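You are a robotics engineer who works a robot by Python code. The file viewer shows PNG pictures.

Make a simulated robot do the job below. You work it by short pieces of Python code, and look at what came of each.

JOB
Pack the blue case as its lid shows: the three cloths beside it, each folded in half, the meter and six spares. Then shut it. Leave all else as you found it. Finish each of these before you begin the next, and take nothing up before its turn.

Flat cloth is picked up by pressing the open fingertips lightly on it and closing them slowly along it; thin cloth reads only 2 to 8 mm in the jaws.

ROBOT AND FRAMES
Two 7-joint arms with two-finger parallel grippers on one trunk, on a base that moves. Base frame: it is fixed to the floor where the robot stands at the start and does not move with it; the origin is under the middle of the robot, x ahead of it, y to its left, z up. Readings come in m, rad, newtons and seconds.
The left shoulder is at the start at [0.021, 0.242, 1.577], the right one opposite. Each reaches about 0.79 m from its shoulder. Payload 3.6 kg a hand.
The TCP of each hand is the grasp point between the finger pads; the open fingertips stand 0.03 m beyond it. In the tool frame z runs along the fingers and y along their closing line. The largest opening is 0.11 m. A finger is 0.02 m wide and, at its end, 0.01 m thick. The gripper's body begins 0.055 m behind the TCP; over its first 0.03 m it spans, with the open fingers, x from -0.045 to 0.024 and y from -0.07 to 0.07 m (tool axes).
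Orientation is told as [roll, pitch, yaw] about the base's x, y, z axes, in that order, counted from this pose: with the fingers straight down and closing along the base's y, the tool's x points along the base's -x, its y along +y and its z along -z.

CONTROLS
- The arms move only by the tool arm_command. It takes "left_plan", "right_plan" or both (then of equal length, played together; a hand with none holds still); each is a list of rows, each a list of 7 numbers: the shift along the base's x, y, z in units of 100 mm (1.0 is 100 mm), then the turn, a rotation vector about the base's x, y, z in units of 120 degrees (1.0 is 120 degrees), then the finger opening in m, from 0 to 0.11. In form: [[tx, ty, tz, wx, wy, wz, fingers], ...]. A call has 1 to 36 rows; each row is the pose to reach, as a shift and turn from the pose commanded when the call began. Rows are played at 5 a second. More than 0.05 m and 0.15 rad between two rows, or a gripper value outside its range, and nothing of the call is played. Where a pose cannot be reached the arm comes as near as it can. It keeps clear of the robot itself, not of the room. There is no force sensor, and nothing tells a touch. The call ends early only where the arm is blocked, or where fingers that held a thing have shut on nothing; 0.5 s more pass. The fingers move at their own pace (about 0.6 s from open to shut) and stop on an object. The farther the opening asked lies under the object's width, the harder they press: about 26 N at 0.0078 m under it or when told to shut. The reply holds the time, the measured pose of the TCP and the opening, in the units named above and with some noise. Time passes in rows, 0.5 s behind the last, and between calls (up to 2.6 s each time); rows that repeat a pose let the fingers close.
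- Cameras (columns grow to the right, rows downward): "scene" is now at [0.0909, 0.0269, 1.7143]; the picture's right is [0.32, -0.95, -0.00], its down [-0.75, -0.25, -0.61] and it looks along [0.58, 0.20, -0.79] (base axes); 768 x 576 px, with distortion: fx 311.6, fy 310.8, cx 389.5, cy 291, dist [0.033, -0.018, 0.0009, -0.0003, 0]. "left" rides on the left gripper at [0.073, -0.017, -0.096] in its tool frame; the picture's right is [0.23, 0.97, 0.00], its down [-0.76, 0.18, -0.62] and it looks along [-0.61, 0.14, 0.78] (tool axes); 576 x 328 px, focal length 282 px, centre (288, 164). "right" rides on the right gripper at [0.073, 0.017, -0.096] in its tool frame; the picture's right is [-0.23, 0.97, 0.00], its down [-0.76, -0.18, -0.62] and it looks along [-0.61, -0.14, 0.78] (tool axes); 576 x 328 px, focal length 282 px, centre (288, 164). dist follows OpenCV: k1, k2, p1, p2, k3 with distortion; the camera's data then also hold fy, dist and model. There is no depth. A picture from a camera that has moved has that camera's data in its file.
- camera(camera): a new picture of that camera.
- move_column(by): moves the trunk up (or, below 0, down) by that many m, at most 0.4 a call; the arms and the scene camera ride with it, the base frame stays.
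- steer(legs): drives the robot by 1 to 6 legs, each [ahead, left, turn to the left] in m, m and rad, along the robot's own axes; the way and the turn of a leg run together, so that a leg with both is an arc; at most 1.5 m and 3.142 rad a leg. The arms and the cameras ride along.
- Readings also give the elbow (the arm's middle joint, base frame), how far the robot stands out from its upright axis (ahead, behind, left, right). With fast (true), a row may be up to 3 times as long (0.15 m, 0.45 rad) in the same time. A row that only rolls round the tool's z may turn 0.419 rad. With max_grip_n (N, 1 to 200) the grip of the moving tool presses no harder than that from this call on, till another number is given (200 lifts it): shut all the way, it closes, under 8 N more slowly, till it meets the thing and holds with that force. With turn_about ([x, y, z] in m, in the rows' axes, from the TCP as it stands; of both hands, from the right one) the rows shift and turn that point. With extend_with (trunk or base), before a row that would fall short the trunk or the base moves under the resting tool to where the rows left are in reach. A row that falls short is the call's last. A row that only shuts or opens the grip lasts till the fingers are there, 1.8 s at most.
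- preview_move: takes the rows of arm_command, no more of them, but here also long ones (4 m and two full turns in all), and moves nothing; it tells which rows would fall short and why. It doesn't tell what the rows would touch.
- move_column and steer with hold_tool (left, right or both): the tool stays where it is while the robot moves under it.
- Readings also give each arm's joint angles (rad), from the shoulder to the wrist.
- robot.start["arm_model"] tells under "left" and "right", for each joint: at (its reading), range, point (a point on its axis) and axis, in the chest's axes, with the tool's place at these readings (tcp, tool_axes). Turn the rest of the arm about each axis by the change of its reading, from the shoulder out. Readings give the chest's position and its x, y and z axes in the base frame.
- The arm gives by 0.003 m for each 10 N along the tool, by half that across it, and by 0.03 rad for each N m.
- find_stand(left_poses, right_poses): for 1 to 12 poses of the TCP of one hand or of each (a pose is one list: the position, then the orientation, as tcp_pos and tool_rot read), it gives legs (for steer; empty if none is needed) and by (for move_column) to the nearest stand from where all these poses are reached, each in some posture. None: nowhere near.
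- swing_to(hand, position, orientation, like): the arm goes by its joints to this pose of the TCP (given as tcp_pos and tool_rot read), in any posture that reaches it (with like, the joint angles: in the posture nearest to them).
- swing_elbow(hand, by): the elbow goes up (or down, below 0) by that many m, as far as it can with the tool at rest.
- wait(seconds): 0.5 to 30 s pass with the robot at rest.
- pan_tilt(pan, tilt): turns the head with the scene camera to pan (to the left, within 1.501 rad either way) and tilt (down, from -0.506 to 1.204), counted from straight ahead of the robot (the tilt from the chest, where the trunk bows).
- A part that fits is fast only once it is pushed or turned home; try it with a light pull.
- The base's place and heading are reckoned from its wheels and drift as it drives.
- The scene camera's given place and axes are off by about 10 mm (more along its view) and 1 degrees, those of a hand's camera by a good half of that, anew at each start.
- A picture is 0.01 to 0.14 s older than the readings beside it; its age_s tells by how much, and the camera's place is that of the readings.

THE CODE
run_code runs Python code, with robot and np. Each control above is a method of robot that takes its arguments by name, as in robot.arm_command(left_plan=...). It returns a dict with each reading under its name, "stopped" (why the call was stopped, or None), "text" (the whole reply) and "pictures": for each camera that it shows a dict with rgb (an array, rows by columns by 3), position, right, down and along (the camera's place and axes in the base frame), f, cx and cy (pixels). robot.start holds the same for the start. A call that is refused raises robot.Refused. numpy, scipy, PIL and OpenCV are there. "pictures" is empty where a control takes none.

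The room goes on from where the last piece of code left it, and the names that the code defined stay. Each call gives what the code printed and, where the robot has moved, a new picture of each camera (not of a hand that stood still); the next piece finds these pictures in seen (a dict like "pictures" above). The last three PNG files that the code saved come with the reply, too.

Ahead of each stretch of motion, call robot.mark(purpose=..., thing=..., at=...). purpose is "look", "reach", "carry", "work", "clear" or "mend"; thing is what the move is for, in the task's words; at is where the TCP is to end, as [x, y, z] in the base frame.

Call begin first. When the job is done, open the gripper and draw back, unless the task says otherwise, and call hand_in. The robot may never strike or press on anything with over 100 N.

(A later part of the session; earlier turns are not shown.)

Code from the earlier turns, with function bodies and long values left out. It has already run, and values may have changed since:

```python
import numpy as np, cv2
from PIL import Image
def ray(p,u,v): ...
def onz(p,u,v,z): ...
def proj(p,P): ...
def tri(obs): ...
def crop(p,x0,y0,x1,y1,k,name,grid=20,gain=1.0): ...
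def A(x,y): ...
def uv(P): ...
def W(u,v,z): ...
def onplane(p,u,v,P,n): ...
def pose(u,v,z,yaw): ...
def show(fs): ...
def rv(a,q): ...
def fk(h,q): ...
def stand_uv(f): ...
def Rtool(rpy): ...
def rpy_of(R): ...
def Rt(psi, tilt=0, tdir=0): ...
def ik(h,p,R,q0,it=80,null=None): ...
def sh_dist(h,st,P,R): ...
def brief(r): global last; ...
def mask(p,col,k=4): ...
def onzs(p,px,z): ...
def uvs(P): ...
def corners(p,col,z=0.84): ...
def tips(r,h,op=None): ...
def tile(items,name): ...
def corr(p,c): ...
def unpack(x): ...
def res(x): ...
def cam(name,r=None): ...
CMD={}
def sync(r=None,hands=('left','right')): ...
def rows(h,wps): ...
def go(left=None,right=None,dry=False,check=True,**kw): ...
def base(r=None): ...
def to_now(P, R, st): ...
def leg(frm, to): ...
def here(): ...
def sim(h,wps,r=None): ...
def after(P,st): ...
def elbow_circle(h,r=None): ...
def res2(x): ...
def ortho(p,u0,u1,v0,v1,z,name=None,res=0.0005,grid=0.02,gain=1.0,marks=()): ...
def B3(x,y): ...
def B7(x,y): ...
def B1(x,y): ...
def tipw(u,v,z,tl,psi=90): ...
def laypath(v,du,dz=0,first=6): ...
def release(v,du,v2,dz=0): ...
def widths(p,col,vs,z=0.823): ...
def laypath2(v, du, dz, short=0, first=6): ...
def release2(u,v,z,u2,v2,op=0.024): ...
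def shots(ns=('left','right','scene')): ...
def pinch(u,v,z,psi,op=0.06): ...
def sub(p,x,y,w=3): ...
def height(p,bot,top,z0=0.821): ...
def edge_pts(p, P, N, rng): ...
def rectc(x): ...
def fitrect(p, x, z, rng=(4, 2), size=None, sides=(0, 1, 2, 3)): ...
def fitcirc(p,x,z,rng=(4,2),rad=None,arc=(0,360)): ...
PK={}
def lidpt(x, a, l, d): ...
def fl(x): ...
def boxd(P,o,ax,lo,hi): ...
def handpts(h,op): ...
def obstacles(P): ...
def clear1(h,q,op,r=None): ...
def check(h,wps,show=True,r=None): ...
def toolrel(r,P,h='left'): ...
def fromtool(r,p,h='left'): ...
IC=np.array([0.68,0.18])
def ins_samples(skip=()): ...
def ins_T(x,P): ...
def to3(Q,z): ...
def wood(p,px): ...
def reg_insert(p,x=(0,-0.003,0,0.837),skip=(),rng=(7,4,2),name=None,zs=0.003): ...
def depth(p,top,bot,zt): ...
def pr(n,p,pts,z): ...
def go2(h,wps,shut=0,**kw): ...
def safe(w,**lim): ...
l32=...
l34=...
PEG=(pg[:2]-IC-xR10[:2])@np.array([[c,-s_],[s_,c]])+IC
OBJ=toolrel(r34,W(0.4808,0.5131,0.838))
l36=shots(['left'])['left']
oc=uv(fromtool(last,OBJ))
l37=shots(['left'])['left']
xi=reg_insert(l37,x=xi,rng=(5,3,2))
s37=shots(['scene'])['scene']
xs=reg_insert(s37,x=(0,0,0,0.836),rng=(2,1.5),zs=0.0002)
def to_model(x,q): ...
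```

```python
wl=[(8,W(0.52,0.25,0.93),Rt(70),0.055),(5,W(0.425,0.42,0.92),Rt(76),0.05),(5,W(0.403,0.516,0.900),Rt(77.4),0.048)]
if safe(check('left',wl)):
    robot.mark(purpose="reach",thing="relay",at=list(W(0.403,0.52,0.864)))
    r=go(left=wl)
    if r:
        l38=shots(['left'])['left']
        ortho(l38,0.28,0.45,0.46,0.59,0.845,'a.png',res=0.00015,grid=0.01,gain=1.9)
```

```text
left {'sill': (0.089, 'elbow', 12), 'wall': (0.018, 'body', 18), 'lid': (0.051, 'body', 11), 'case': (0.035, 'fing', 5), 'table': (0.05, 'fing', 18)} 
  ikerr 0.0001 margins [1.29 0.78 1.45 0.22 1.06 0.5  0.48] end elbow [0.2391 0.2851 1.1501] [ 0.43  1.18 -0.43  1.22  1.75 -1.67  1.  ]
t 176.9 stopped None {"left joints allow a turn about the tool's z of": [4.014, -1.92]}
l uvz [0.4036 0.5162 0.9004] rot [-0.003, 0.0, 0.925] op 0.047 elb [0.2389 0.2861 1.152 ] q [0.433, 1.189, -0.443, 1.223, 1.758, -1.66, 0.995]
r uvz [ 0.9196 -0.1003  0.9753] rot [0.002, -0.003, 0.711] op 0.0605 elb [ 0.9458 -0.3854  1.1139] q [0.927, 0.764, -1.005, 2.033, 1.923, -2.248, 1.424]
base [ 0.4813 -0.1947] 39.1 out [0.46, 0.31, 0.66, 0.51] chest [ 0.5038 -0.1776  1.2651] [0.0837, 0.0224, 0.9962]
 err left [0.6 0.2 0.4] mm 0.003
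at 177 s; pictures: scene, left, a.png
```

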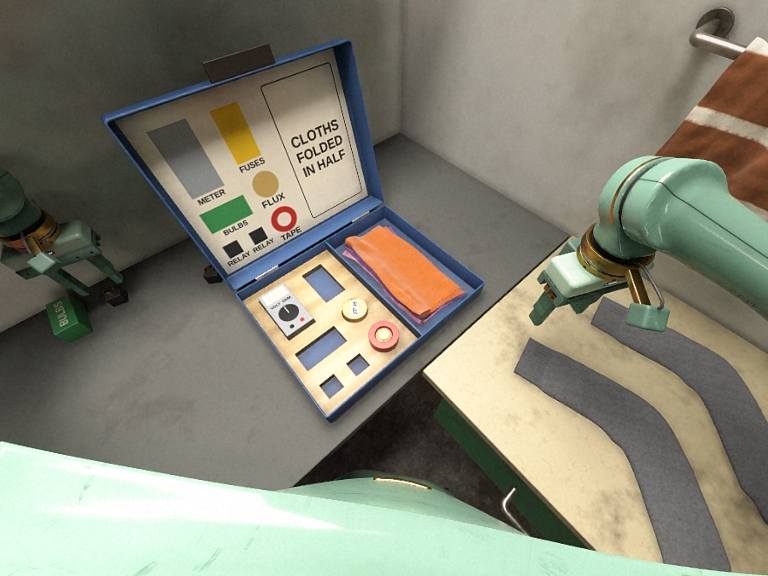

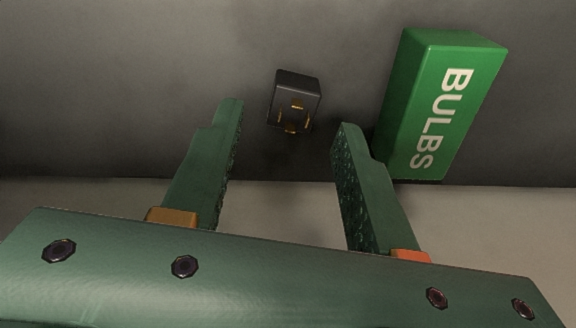

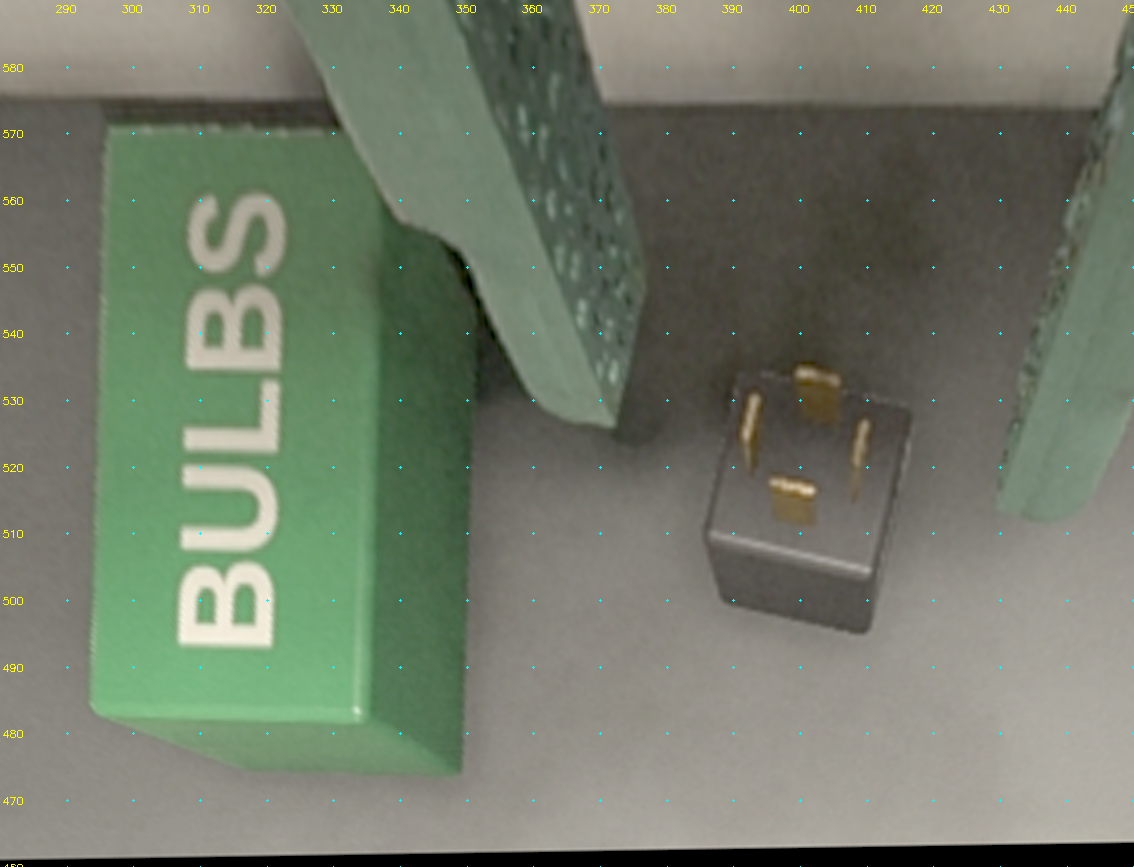

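```python
def bright(p,g=1.8):
    q=dict(p);q['rgb']=(255*(p['rgb']/255.)**(1/g)).astype(np.uint8);return q
x,k=fitrect(bright(l38),[0.401,0.519,0.0262,0.0262,-12.5],0.845,rng=(2.5,1.5));print(x,k)
r=go(left=[(5,W(0.4008,0.5197,0.8635),Rt(77.5),0.044)])
l39=shots(['left'])['left'];x2,k=fitrect(bright(l39),x,0.845,rng=(4,2));print(x2,k)
if abs(uv(r['left_tcp_pos'])[2]-0.8635)<0.0015 and np.linalg.norm(x2[:2]-x[:2])<0.003 and sum(n for _,n in k)>35:
    r=go(left=[(1,None,None,0.0),(1,None,None,0.0)],max_grip_n=12)
    l40=shots(['left'])['left'];r40=last
    print(fitrect(bright(l40),x2,0.845,rng=(3,2)))
    ortho(l40,0.37,0.435,0.485,0.55,0.845,'a.png',res=0.00007,grid=0.005,gain=2.2)
```

```text
[  0.4008   0.5195   0.0261   0.0262 -13.7381] [(0, 25), (1, 15), (2, 20), (3, 22)]
t 178.2 stopped None {"left joints allow a turn about the tool's z of": [3.84, -2.094]}
l uvz [0.4017 0.5201 0.8635] rot [-0.003, 0.002, 0.925] op 0.0442 elb [0.2536 0.2828 1.131 ] q [0.45, 1.105, -0.456, 1.105, 1.677, -1.595, 0.904]
r uvz [ 0.9196 -0.1002  0.9753] rot [0.002, -0.003, 0.711] op 0.0605 elb [ 0.9458 -0.3854  1.1139] q [0.927, 0.764, -1.005, 2.033, 1.923, -2.248, 1.424]
base [ 0.4813 -0.1947] 39.1 out [0.46, 0.31, 0.67, 0.51] chest [ 0.5039 -0.1775  1.2651] [0.0838, 0.0225, 0.9962]
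 err left [0.9 0.4 0. ] mm 0.005
[  0.4012   0.5192   0.0267   0.0251 -12.4341] [(0, 22), (1, 9), (2, 15), (3, 21)]
t 180.0 stopped None {"left joints allow a turn about the tool's z of": [3.84, -2.094]}
l uvz [0.4015 0.5203 0.863 ] rot [-0.003, 0.006, 0.923] op 0.0275 elb [0.2547 0.2831 1.1309] q [0.454, 1.103, -0.457, 1.098, 1.677, -1.599, 0.901]
r uvz [ 0.9196 -0.1002  0.9753] rot [0.002, -0.003, 0.711] op 0.0605 elb [ 0.9458 -0.3854  1.1139] q [0.927, 0.764, -1.005, 2.033, 1.923, -2.248, 1.424]
base [ 0.4813 -0.1947] 39.1 out [0.46, 0.31, 0.67, 0.51] chest [ 0.5039 -0.1775  1.2651] [0.0838, 0.0225, 0.9962]
 err left [ 0.7  0.6 -0.5] mm 0.008
(array([  0.4017,   0.5199,   0.0261,   0.025 , -11.5751]), [(0, 25), (1, 17), (2, 13), (3, 20)])
at 180 s; pictures: scene, left, a.png
```

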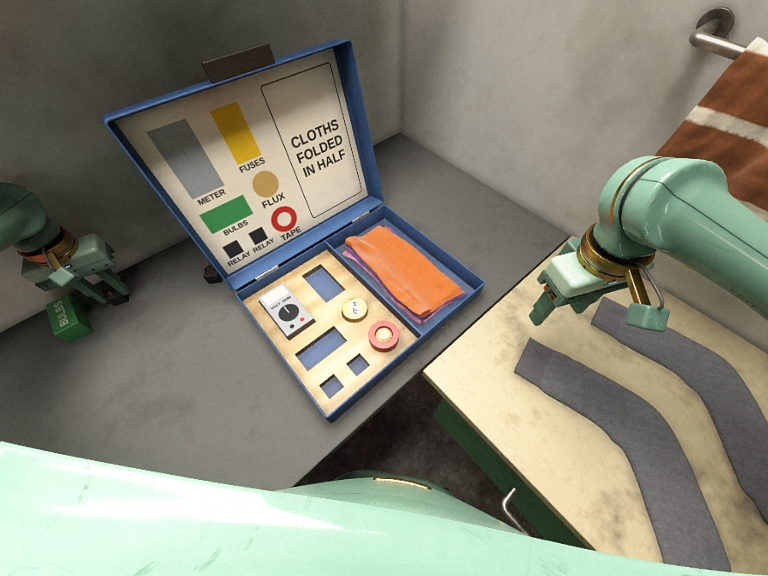

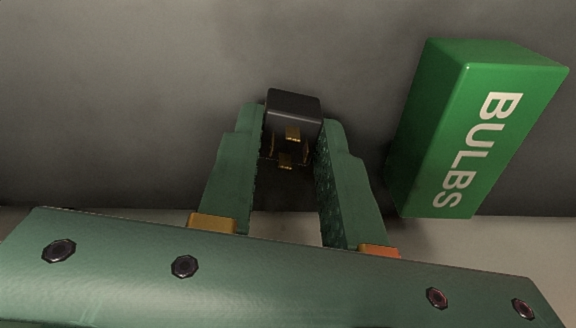

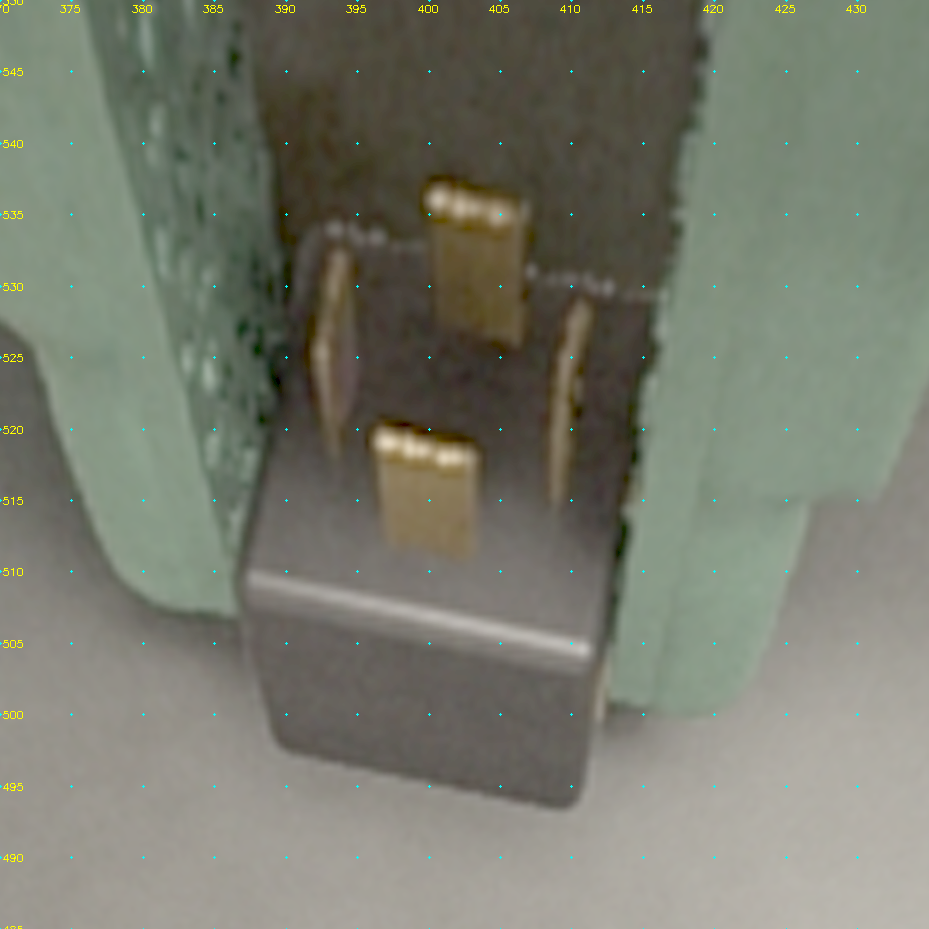

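```python
OBJ=toolrel(r40,W(0.4017,0.5203,0.8435))
wl=[(4,W(0.405,0.505,0.91),Rt(77),0.0),(6,W(0.50,0.33,0.93),Rt(55)),(9,W(0.605,0.095,0.925),Rt(5)),(4,W(0.6107,0.0737,0.886),Rt(-0.8))]
w=check('left',wl)
print(sim('left',wl)[-1])
if safe(w):
    robot.mark(purpose="carry",thing="relay",at=list(W(0.6107,0.0737,0.869)))
    r=go(left=wl)
    if r:
        l41=shots(['left'])['left'];xi=reg_insert(l41,x=(-0.0007,-0.0055,0.2,0.837),name='a.png')
        oc=uv(fromtool(last,OBJ));print(oc,'pocket',ins_T(xi,PK['relayA'][:2]))
```

```text
left {'sill': (0.115, 'elbow', 7), 'wall': (0.017, 'body', 1), 'lid': (0.034, 'body', 9), 'case': (0.02, 'fing', 22), 'table': (0.022, 'fing', 1)} 
  ikerr 0.0002 margins [1.43 0.99 1.47 0.17 1.06 0.47 1.35] end elbow [0.3664 0.2185 1.0194] [ 0.51  0.59 -1.09  2.25  1.54 -2.34  1.46]
(array([0.3664, 0.2185, 1.0194]), array([ 0.5096,  0.5894, -1.091 ,  2.2483,  1.5408, -2.3432,  1.4555]), np.float64(0.00016194172612224176))
t 185.0 stopped None {"left joints allow a turn about the tool's z of": [4.363, -1.571]}
l uvz [0.6117 0.0736 0.8854] rot [-0.002, 0.005, -0.438] op 0.0275 elb [0.3689 0.2196 1.0198] q [0.518, 0.59, -1.096, 2.244, 1.55, -2.342, 1.461]
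r uvz [ 0.9198 -0.1004  0.9752] rot [0.002, -0.003, 0.711] op 0.0605 elb [ 0.9457 -0.3857  1.113 ] q [0.93, 0.764, -1.005, 2.035, 1.925, -2.25, 1.428]
base [ 0.4813 -0.1947] 39.1 out [0.46, 0.31, 0.47, 0.52] chest [ 0.5041 -0.1775  1.2643] [0.0843, 0.0225, 0.9962]
 err left [ 1.  -0.1 -0.6] mm 0.005
insert [-0.0008 -0.0046  0.6439  0.8389] inliers 167 of 192 {'bulbs0': 12, 'bulbs1': 1, 'bulbs2': 28, 'bulbs3': 14, 'fuses0': 9, 'fuses3': 29, 'meter0': 15, 'meter1': 7, 'meter3': 17, 'relayA0': 2, 'relayA2': 1, 'relayA3': 10, 'relayB1': 3, 'relayB2': 10, 'relayB3': 9}
[0.6117 0.0734 0.8659] pocket [0.6117 0.074 ]
at 185 s; pictures: scene, left, a.png
```

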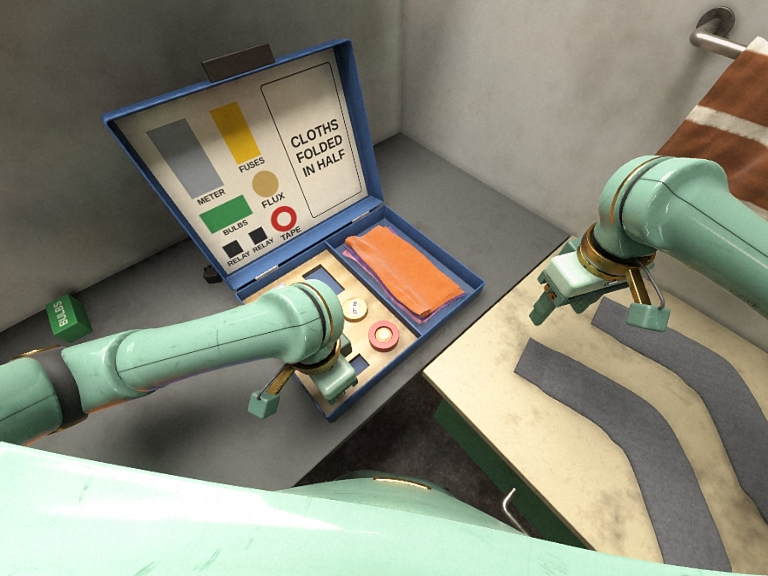

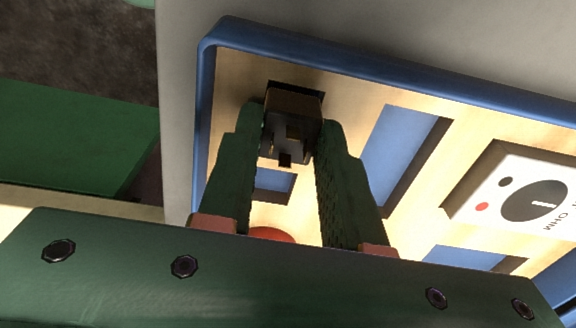

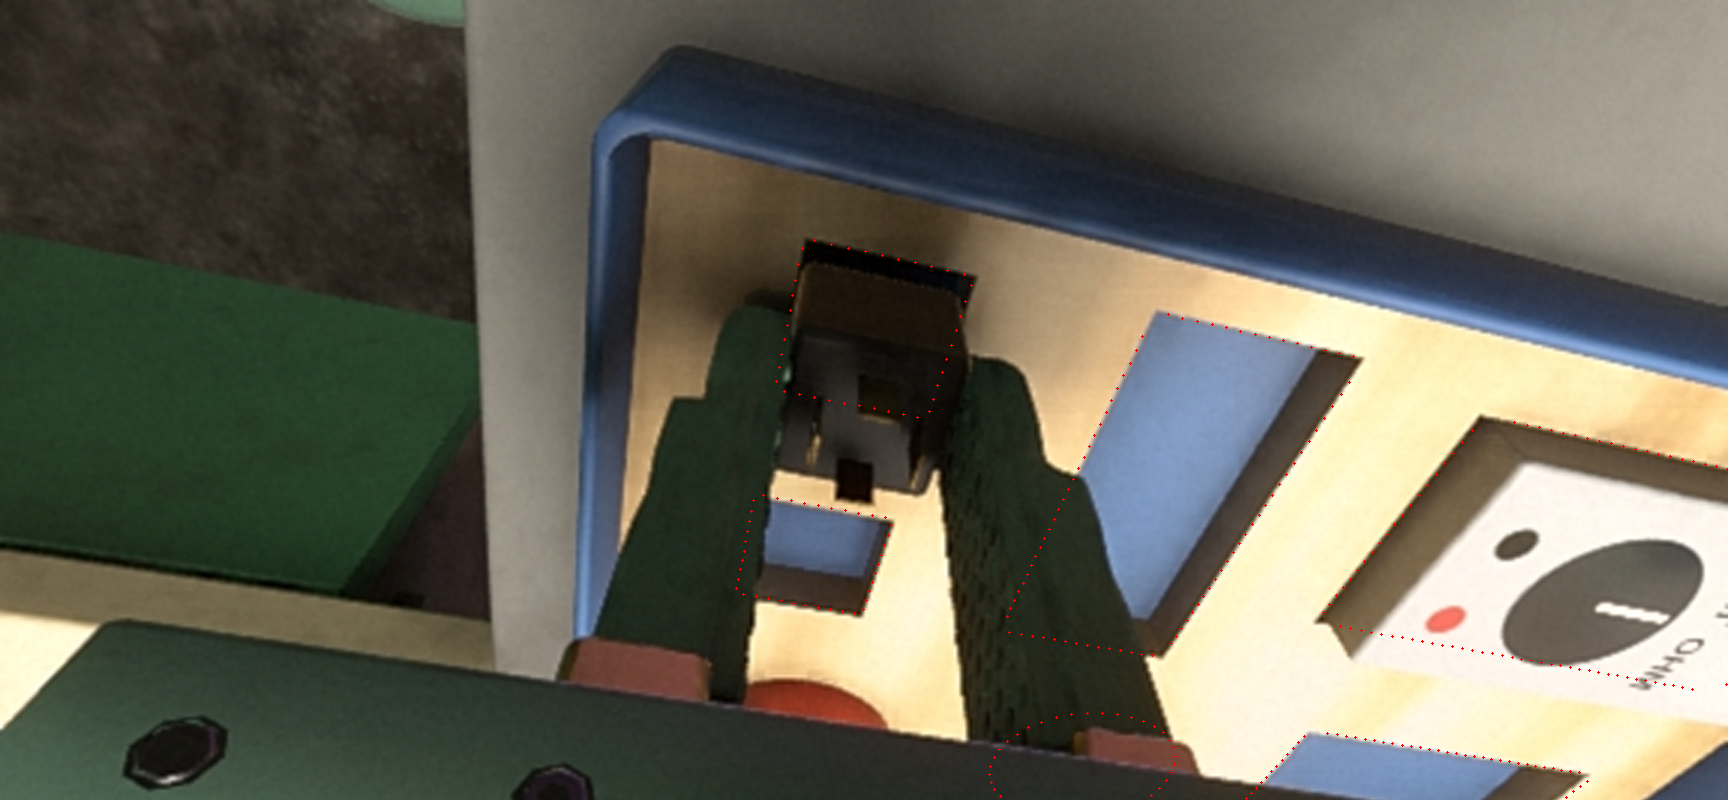

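```python
r=go(left=[(2,W(0.6103,0.0743,0.8835),Rt(-0.4),0.0),(4,W(0.6103,0.0743,0.8705))])
l42=shots(['left'])['left'];xi=reg_insert(l42,x=xi,rng=(4,2))
print(uv(fromtool(last,OBJ)),'pocket',ins_T(xi,PK['relayA'][:2]))
crop(l42,230,60,360,190,8,'a.png',grid=10,gain=1.8)
```

```text
t 186.6 stopped None {"left joints allow a turn about the tool's z of": [4.363, -1.571]}
l uvz [0.6107 0.0746 0.872 ] rot [-0.004, 0.003, -0.431] op 0.0275 elb [0.3614 0.214  1.0149] q [0.482, 0.588, -1.086, 2.215, 1.477, -2.288, 1.396]
r uvz [ 0.9195 -0.1006  0.9754] rot [0.002, -0.005, 0.711] op 0.0605 elb [ 0.9457 -0.3857  1.113 ] q [0.929, 0.764, -1.005, 2.035, 1.925, -2.25, 1.428]
base [ 0.4813 -0.1947] 39.1 out [0.46, 0.31, 0.47, 0.52] chest [ 0.5038 -0.1777  1.2644] [0.0839, 0.0223, 0.9962]
 err left [0.4 0.3 1.5] mm 0.005
insert [-0.0013 -0.0047  0.6989  0.8392] inliers 147 of 168 {'bulbs0': 10, 'bulbs2': 28, 'bulbs3': 14, 'flux': 4, 'fuses0': 2, 'fuses3': 27, 'meter0': 12, 'meter1': 1, 'meter3': 14, 'relayA0': 1, 'relayA2': 1, 'relayA3': 9, 'relayB1': 5, 'relayB2': 10, 'relayB3': 9}
[0.6108 0.0744 0.8525] pocket [0.6114 0.0739]
at 187 s; pictures: scene, left, a.png
```

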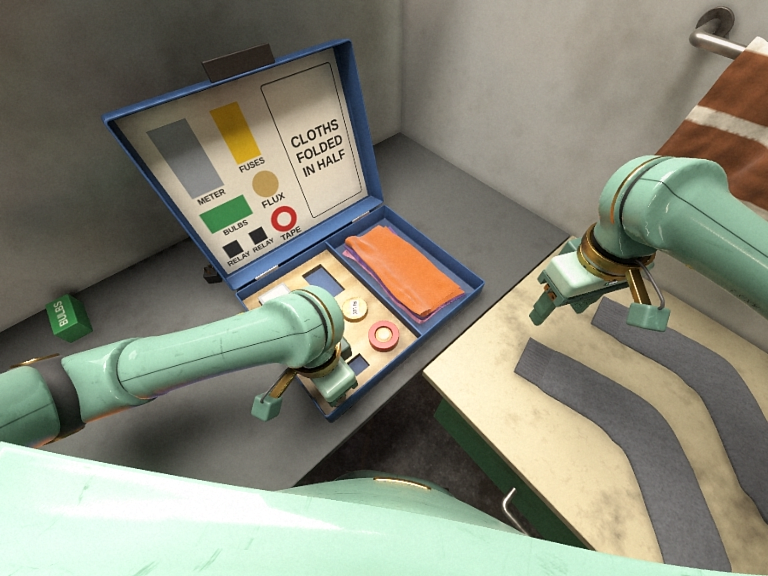

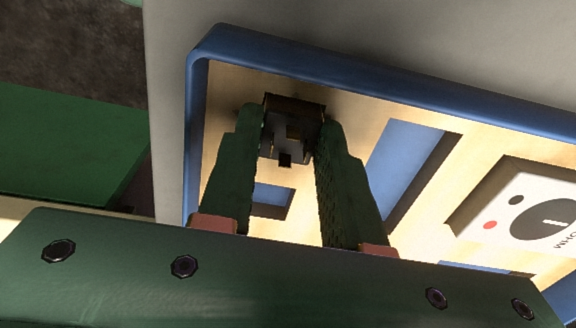

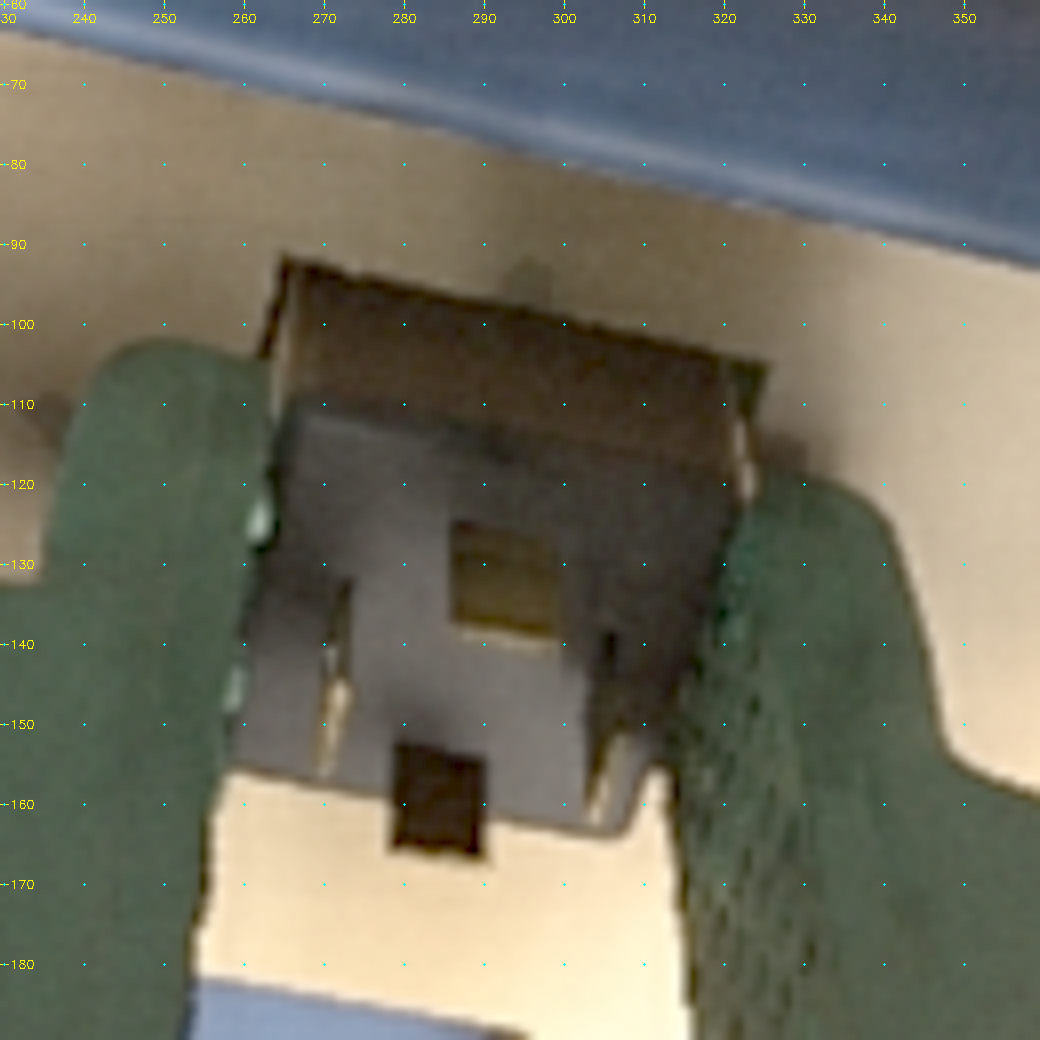

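```python
CMD['left'][2]=0.0275
robot.mark(purpose="clear",thing="relay",at=list(W(0.6103,0.0743,0.92)))
r=go2('left',[(1,W(0.6105,0.0744,0.8718),None,0.0275),(1,None,None,0.036),(1,None,None,0.036),(4,W(0.6105,0.0744,0.92),None,0.037)],shut=1)
l43=shots(['left'])['left']
wl=[(9,W(0.47,0.29,0.935),Rt(45),0.05),(5,W(0.355,0.44,0.925),Rt(78),0.06),(5,W(0.321,0.517,0.905),Rt(88.3),0.06)]
w=check('left',wl)
if safe(w):
    robot.mark(purpose="reach",thing="bulbs box",at=list(W(0.321,0.522,0.865)))
    r=go(left=wl)
    if r:
        l44=shots(['left'])['left']
        for z in(0.851,0.854): print(z,fitrect(bright(l44,1.4),[0.321,0.522+(0.854-z)*.5,0.0395,0.0835,-1.7],z,rng=(5,2)))
        ortho(l44,0.27,0.37,0.46,0.59,0.853,'a.png',res=0.00015,grid=0.01,gain=1.5)
Image.fromarray(l43['rgb']).save('b.png')
```

```text
t 188.7 stopped None {"left joints allow a turn about the tool's z of": [4.712, -1.396]}
l uvz [0.6114 0.0746 0.9204] rot [-0.004, 0.003, -0.431] op 0.0365 elb [0.385  0.2403 1.038 ] q [0.635, 0.609, -1.127, 2.321, 1.74, -2.431, 1.63]
r uvz [ 0.9197 -0.1004  0.9752] rot [0.002, -0.003, 0.711] op 0.0605 elb [ 0.9457 -0.3857  1.113 ] q [0.929, 0.764, -1.005, 2.035, 1.925, -2.25, 1.428]
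base [ 0.4812 -0.1948] 39.1 out [0.46, 0.31, 0.47, 0.52] chest [ 0.5041 -0.1775  1.2643] [0.0842, 0.0224, 0.9962]
 err [0.9 0.2 0.4]
left {'sill': (0.033, 'elbow', 12), 'wall': (0.019, 'wrist', 19), 'lid': (0.085, 'body', 10), 'case': (0.031, 'fing', 2), 'table': (0.055, 'fing', 19)} 
  ikerr 0.0002 margins [1.13 0.81 1.47 0.12 0.88 0.45 1.38] end elbow [0.1965 0.2781 1.201 ] [ 0.15  1.4  -0.4   1.23  1.93 -1.42  0.96]
t 192.8 stopped None {"left joints allow a turn about the tool's z of": [4.014, -1.92]}
l uvz [0.322  0.5181 0.9052] rot [0.002, 0.002, 1.114] op 0.0605 elb [0.199  0.2801 1.206 ] q [0.225, 1.417, -0.503, 1.22, 1.944, -1.396, 0.955]
r uvz [ 0.9197 -0.1003  0.9752] rot [0.002, -0.003, 0.711] op 0.0605 elb [ 0.9457 -0.3857  1.113 ] q [0.929, 0.764, -1.005, 2.035, 1.925, -2.248, 1.426]
base [ 0.4812 -0.1948] 39.1 out [0.46, 0.31, 0.71, 0.51] chest [ 0.504  -0.1773  1.2646] [0.0841, 0.0226, 0.9962]
 err left [1.  1.1 0.2] mm 0.004
0.851 (array([ 0.32  ,  0.5236,  0.0401,  0.083 , -1.673 ]), [(0, 25), (1, 23), (2, 25), (3, 25)])
0.854 (array([ 0.3203,  0.5208,  0.0393,  0.0834, -1.6195]), [(0, 25), (1, 23), (2, 25), (3, 25)])
at 193 s; pictures: scene, left, a.png, b.png
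```

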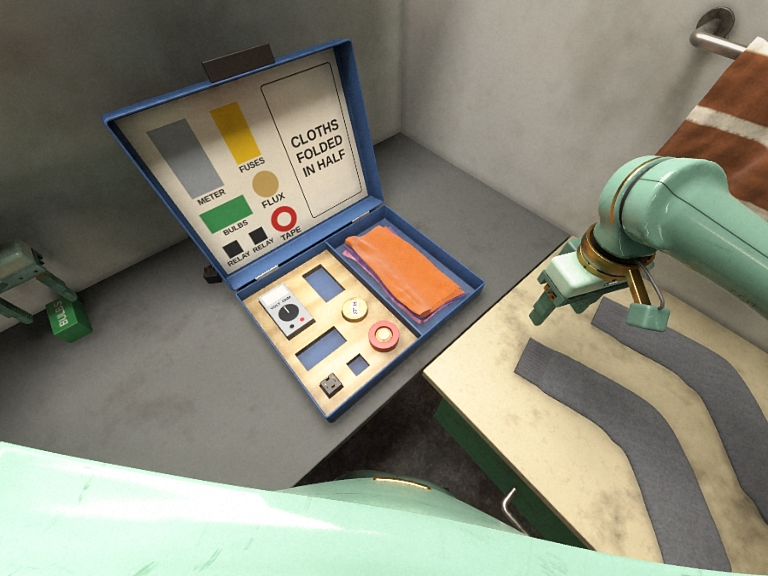

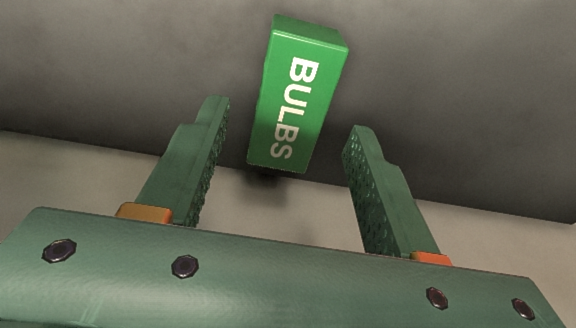

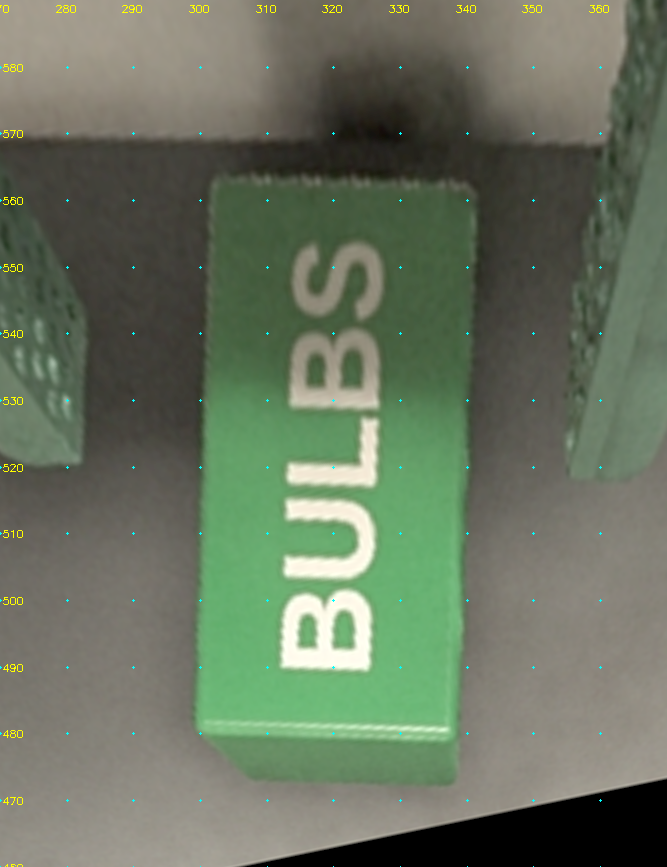

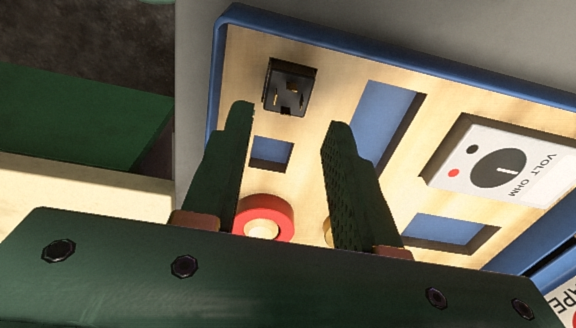

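```python
r=go(left=[(5,W(0.3197,0.5208,0.865),Rt(88.3),0.055)])
l45=shots(['left'])['left'];x2,k=fitrect(bright(l45,1.4),[0.3202,0.5213,0.0394,0.0836,-1.65],0.8535,rng=(5,2));print(x2,k)
if abs(uv(r['left_tcp_pos'])[2]-0.865)<0.0015 and np.linalg.norm(x2[:2]-[0.3202,0.5213])<0.003 and sum(n for _,n in k)>50:
    r=go(left=[(1,None,None,0.0),(1,None,None,0.0)],max_grip_n=6)
    l46=shots(['left'])['left'];r46=last
    for z in(0.852,0.8535,0.855): print(z,fitrect(bright(l46,1.4),x2+[0,(0.8535-z)*.65,0,0,0],z,rng=(4,2)))
    ortho(l46,0.28,0.36,0.46,0.58,0.8535,'a.png',res=0.00012,grid=0.01,gain=1.5)
```

```text
t 194.6 stopped None {"left joints allow a turn about the tool's z of": [3.84, -2.094]}
l uvz [0.3206 0.5213 0.865 ] rot [0.002, 0.002, 1.114] op 0.0544 elb [0.2127 0.2785 1.171 ] q [0.276, 1.293, -0.513, 1.094, 1.854, -1.388, 0.892]
r uvz [ 0.9196 -0.1003  0.9753] rot [0.002, -0.003, 0.711] op 0.0605 elb [ 0.9457 -0.3857  1.113 ] q [0.929, 0.764, -1.005, 2.035, 1.925, -2.248, 1.426]
base [ 0.4813 -0.1947] 39.1 out [0.46, 0.31, 0.72, 0.51] chest [ 0.5039 -0.1773  1.2646] [0.084, 0.0225, 0.9962]
 err left [0.9 0.5 0. ] mm 0.004
[ 0.3201  0.5207  0.0395  0.0834 -1.598 ] [(0, 25), (1, 24), (2, 24), (3, 25)]
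t 196.2 stopped None {"left joints allow a turn about the tool's z of": [3.84, -2.094]}
l uvz [0.3206 0.5208 0.8651] rot [-0.002, 0.002, 1.113] op 0.0397 elb [0.212  0.2782 1.1719] q [0.267, 1.299, -0.511, 1.1, 1.859, -1.379, 0.888]
r uvz [ 0.9197 -0.1003  0.9752] rot [0.002, -0.003, 0.711] op 0.0605 elb [ 0.9457 -0.3857  1.113 ] q [0.929, 0.764, -1.005, 2.035, 1.925, -2.248, 1.426]
base [ 0.4813 -0.1947] 39.1 out [0.46, 0.31, 0.72, 0.51] chest [ 0.504  -0.1773  1.2646] [0.0841, 0.0225, 0.9962]
 err left [ 0.9 -0.   0.1] mm 0.004
0.852 (array([ 0.3203,  0.5223,  0.04  ,  0.0847, -1.3648]), [(0, 25), (1, 17), (2, 24), (3, 23)])
0.8535 (array([ 0.3205,  0.5213,  0.0394,  0.0835, -1.3566]), [(0, 25), (1, 18), (2, 24), (3, 23)])
0.855 (array([ 0.3208,  0.5202,  0.0389,  0.0823, -1.363 ]), [(0, 25), (1, 18), (2, 24), (3, 22)])
at 196 s; pictures: scene, left, a.png
```

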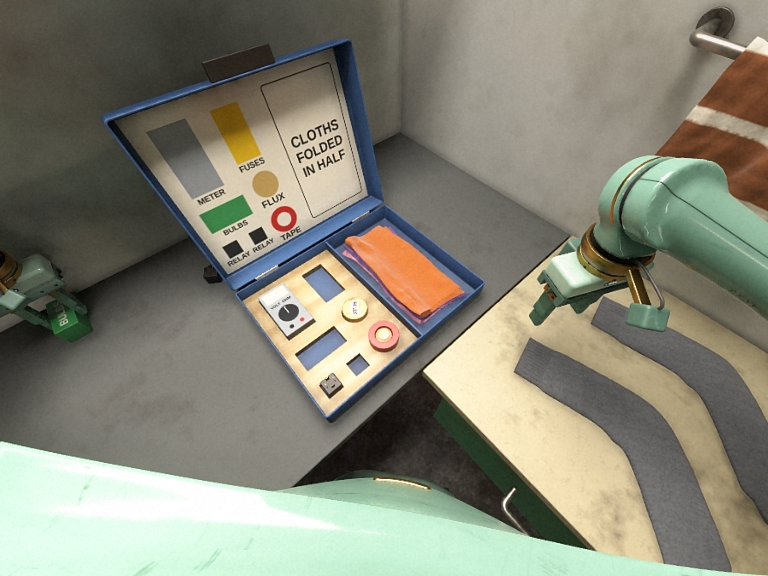

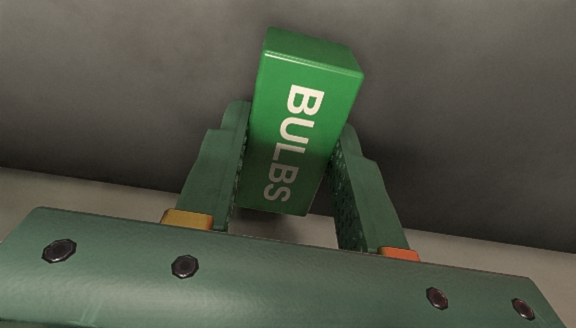

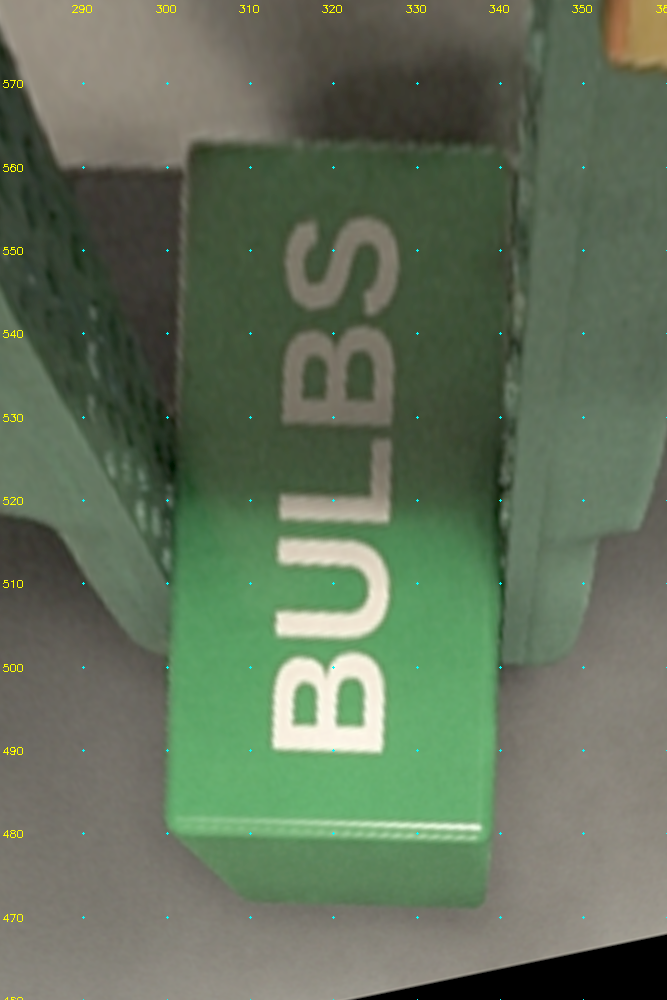

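```python
OBJ=toolrel(r46,W(0.3204,0.5216,0.853))
wl=[(4,W(0.325,0.508,0.912),Rt(87),0.0),(7,W(0.47,0.33,0.935),Rt(55)),(9,W(0.633,0.155,0.93),Rt(3)),(4,W(0.6375,0.1435,0.891),Rt(-0.85))]
w=check('left',wl)
if safe(w):
    robot.mark(purpose="carry",thing="bulbs box",at=list(W(0.6375,0.1435,0.873)))
    r=go(left=wl)
    if r:
        l47=shots(['left'])['left'];xi=reg_insert(l47,x=(-0.0007,-0.005,0.5,0.8385),name='a.png')
        oc=uv(fromtool(last,OBJ));print(oc,fitrect(bright(l47,1.3),[oc[0],oc[1],0.084,0.0396,-0.4],oc[2],rng=(4,2)),'pocket',ins_T(xi,PK['bulbs'][:2]),-0.96+xi[2])
```

```text
left {'sill': (0.052, 'elbow', 8), 'wall': (0.017, 'wrist', 1), 'lid': (0.059, 'body', 11), 'case': (0.042, 'fing', 16), 'table': (0.024, 'fing', 1)} 
  ikerr 0.0002 margins [1.24 0.93 1.63 0.29 0.88 0.51 1.56] end elbow [0.3667 0.2332 1.0314] [ 0.54  0.62 -0.92  2.11  1.59 -2.29  1.21]
t 201.5 stopped None {"left joints allow a turn about the tool's z of": [4.189, -1.745]}
l uvz [0.6379 0.1437 0.8906] rot [-0.002, 0.001, -0.438] op 0.0397 elb [0.3673 0.2376 1.0359] q [0.567, 0.635, -0.946, 2.101, 1.593, -2.26, 1.208]
r uvz [ 0.9198 -0.1004  0.9753] rot [0.002, -0.003, 0.711] op 0.0605 elb [ 0.9456 -0.3852  1.1141] q [0.927, 0.764, -1.005, 2.033, 1.923, -2.248, 1.424]
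base [ 0.4813 -0.1947] 39.1 out [0.46, 0.31, 0.48, 0.52] chest [ 0.504  -0.1776  1.2652] [0.0839, 0.0223, 0.9962]
 err left [ 0.4  0.2 -0.4] mm 0.003
insert [-0.0001 -0.0049  0.4625  0.8388] inliers 172 of 185 {'bulbs0': 4, 'bulbs3': 14, 'flux': 11, 'fuses1': 7, 'fuses2': 16, 'fuses3': 23, 'meter0': 18, 'meter1': 2, 'meter3': 36, 'relayA1': 1, 'relayB0': 10, 'relayB1': 10, 'relayB2': 10, 'relayB3': 10}
[0.6387 0.144  0.8785] (array([ 0.6401,  0.1436,  0.0837,  0.0399, -0.7036]), [(0, 23), (1, 23), (2, 22), (3, 23)]) pocket [0.6395 0.1433] -0.49745890699765555
at 201 s; pictures: scene, left, a.png
```

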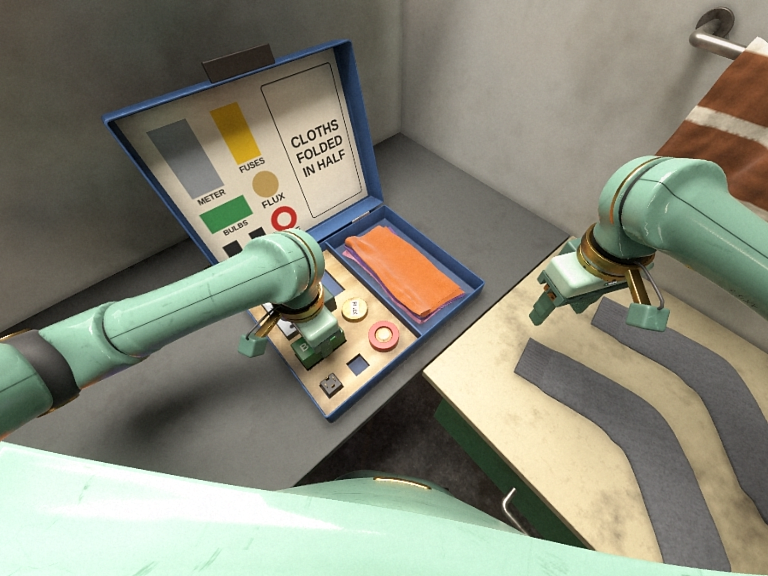

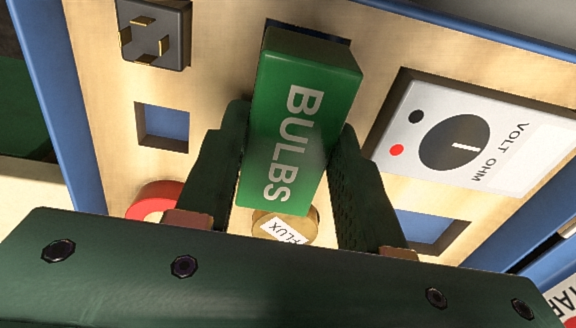

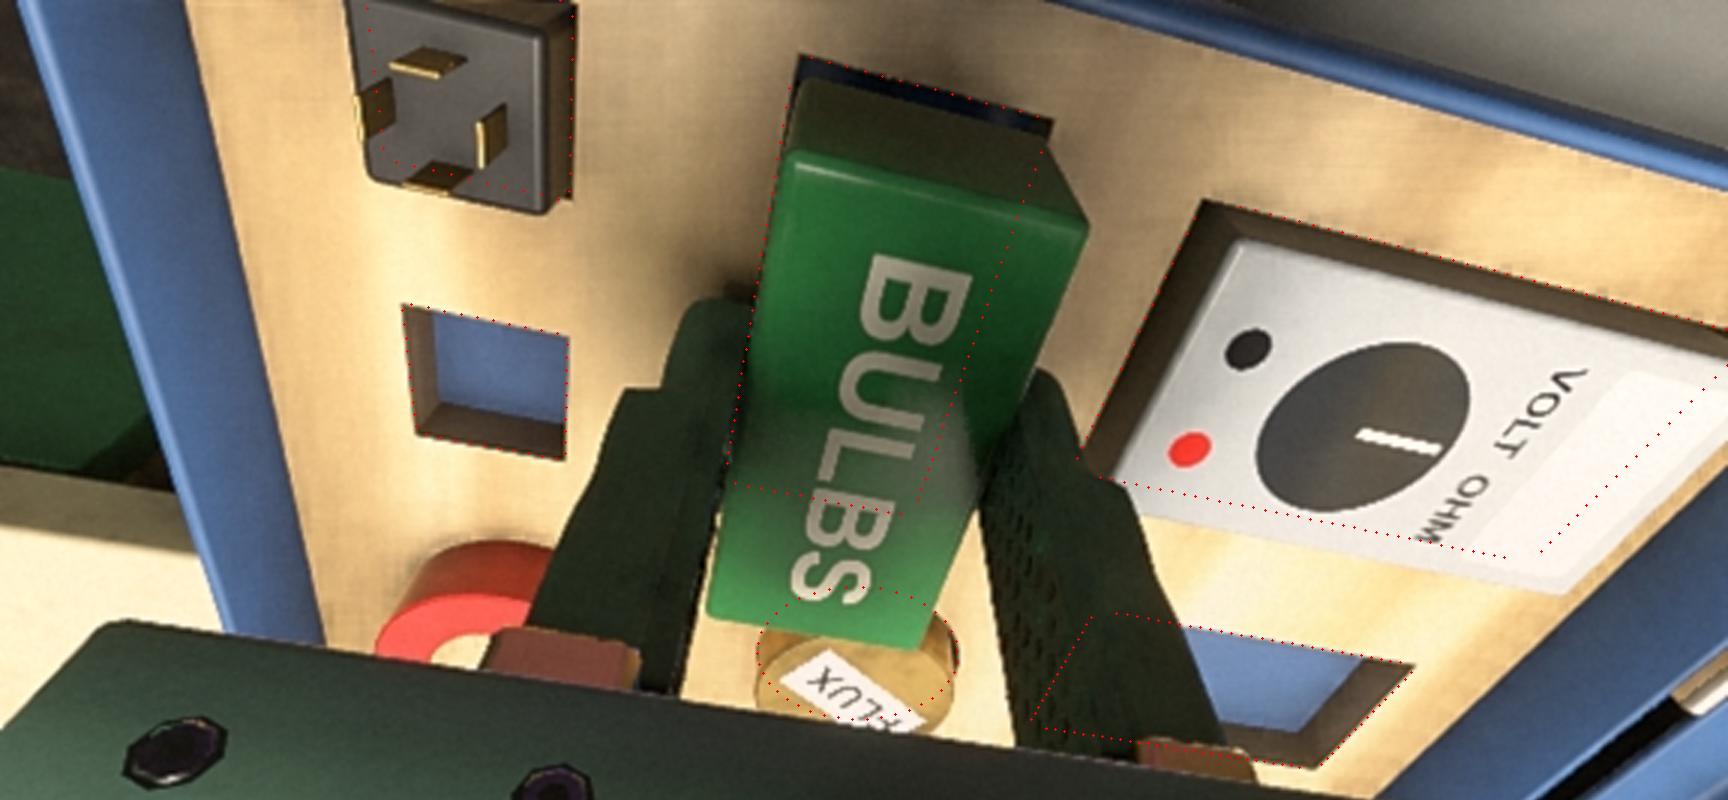

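```python
crop(l47,250,5,375,85,10,'a.png',grid=10,gain=1.7);crop(l46,250,5,375,85,10,'b.png',grid=10,gain=1.7)
pr('pocket edge',l47,[(266.3,17.8),(351.3,39.3)],xi[3])
for zb in(0.842,0.8435): pr('box bottom',l47,[(269,26),(346,46.5)],zb)
pr('box top',l47,[(262,50),(363.5,73.5),(235,205.5),(306.5,216.5)],oc[2])
```

```text
pocket edge [[0.5963, 0.1235], [0.5965, 0.1651]]
box bottom [[0.5987, 0.1254], [0.5995, 0.163]]
box bottom [[0.5984, 0.1254], [0.5991, 0.1626]]
box top [[0.5985, 0.125], [0.5985, 0.1637], [0.682, 0.1241], [0.6818, 0.1639]]
at 201 s; pictures: a.png, b.png
```

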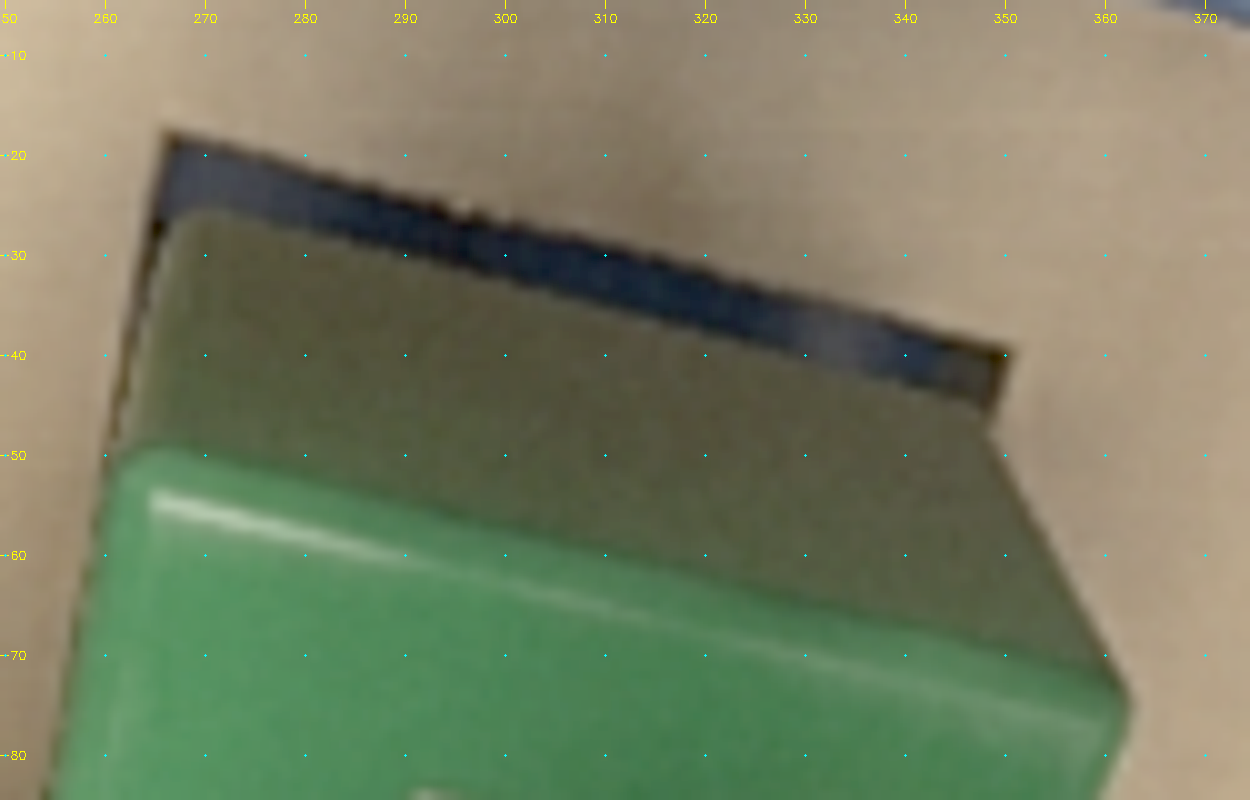

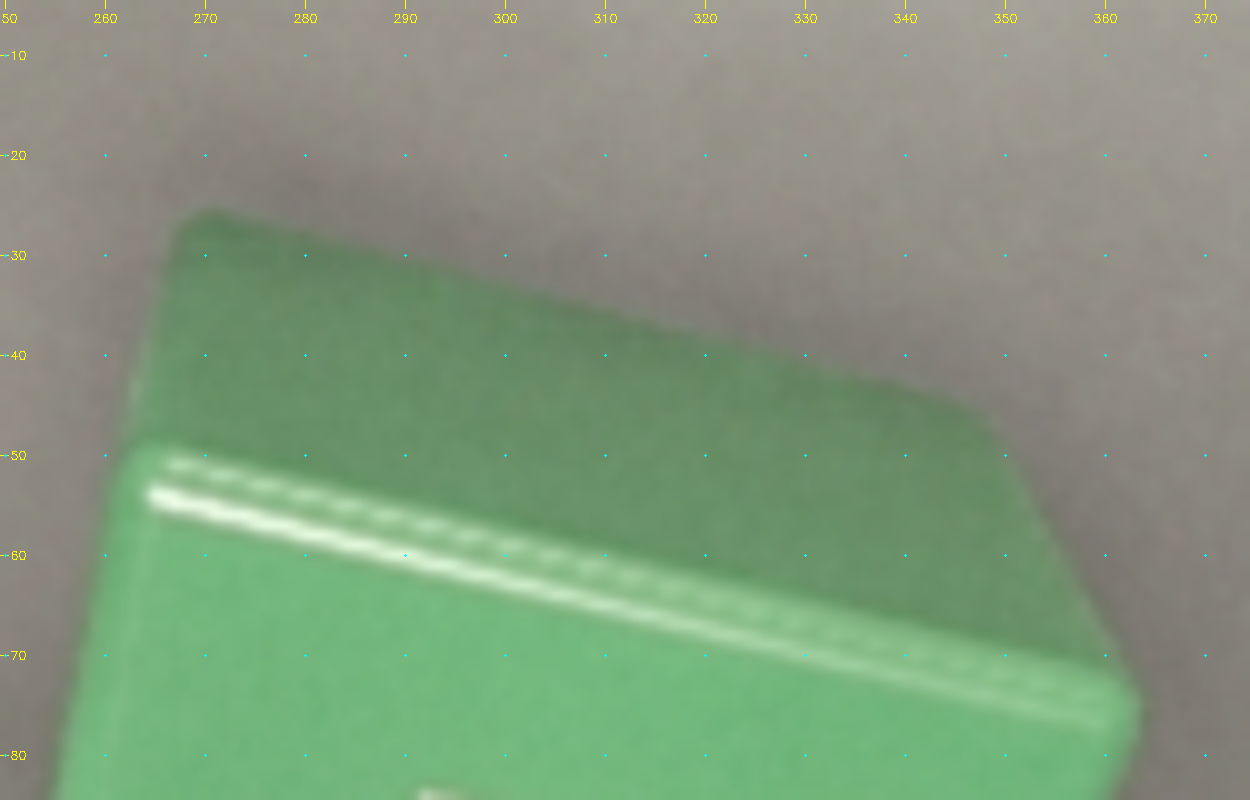

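```python
r=go(left=[(2,W(0.6368,0.1434,0.888),Rt(-0.7),0.0),(5,W(0.6368,0.1434,0.8732))])
l48=shots(['left'])['left'];xi=reg_insert(l48,x=xi,rng=(4,2))
oc=uv(fromtool(last,OBJ));print(oc,fitrect(bright(l48,1.3),[oc[0],oc[1],0.084,0.0396,-0.4],oc[2],rng=(4,2)),'pocket',ins_T(xi,PK['bulbs'][:2]))
```

```text
t 203.1 stopped None {"left joints allow a turn about the tool's z of": [4.014, -1.745]}
l uvz [0.6379 0.1433 0.8743] rot [-0.002, 0.001, -0.438] op 0.0397 elb [0.3632 0.2271 1.026 ] q [0.513, 0.613, -0.922, 2.065, 1.517, -2.227, 1.141]
r uvz [ 0.9197 -0.1004  0.9753] rot [0.002, -0.003, 0.711] op 0.0605 elb [ 0.9456 -0.3852  1.1141] q [0.927, 0.764, -1.005, 2.033, 1.923, -2.248, 1.424]
base [ 0.4813 -0.1947] 39.1 out [0.46, 0.31, 0.48, 0.52] chest [ 0.5039 -0.1778  1.2652] [0.0837, 0.0223, 0.9962]
 err left [ 1.1 -0.1  1.1] mm 0.002
insert [-0.0004 -0.0046  0.5493  0.8392] inliers 149 of 165 {'bulbs3': 14, 'flux': 16, 'fuses2': 9, 'fuses3': 23, 'meter0': 17, 'meter3': 29, 'relayA1': 1, 'relayA3': 2, 'relayB0': 10, 'relayB1': 10, 'relayB2': 8, 'relayB3': 10}
[0.6388 0.1436 0.8622] (array([ 0.6399,  0.1431,  0.0837,  0.04  , -1.0675]), [(0, 23), (1, 22), (2, 19), (3, 25)]) pocket [0.6392 0.1436]
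at 203 s; pictures: scene, left
```

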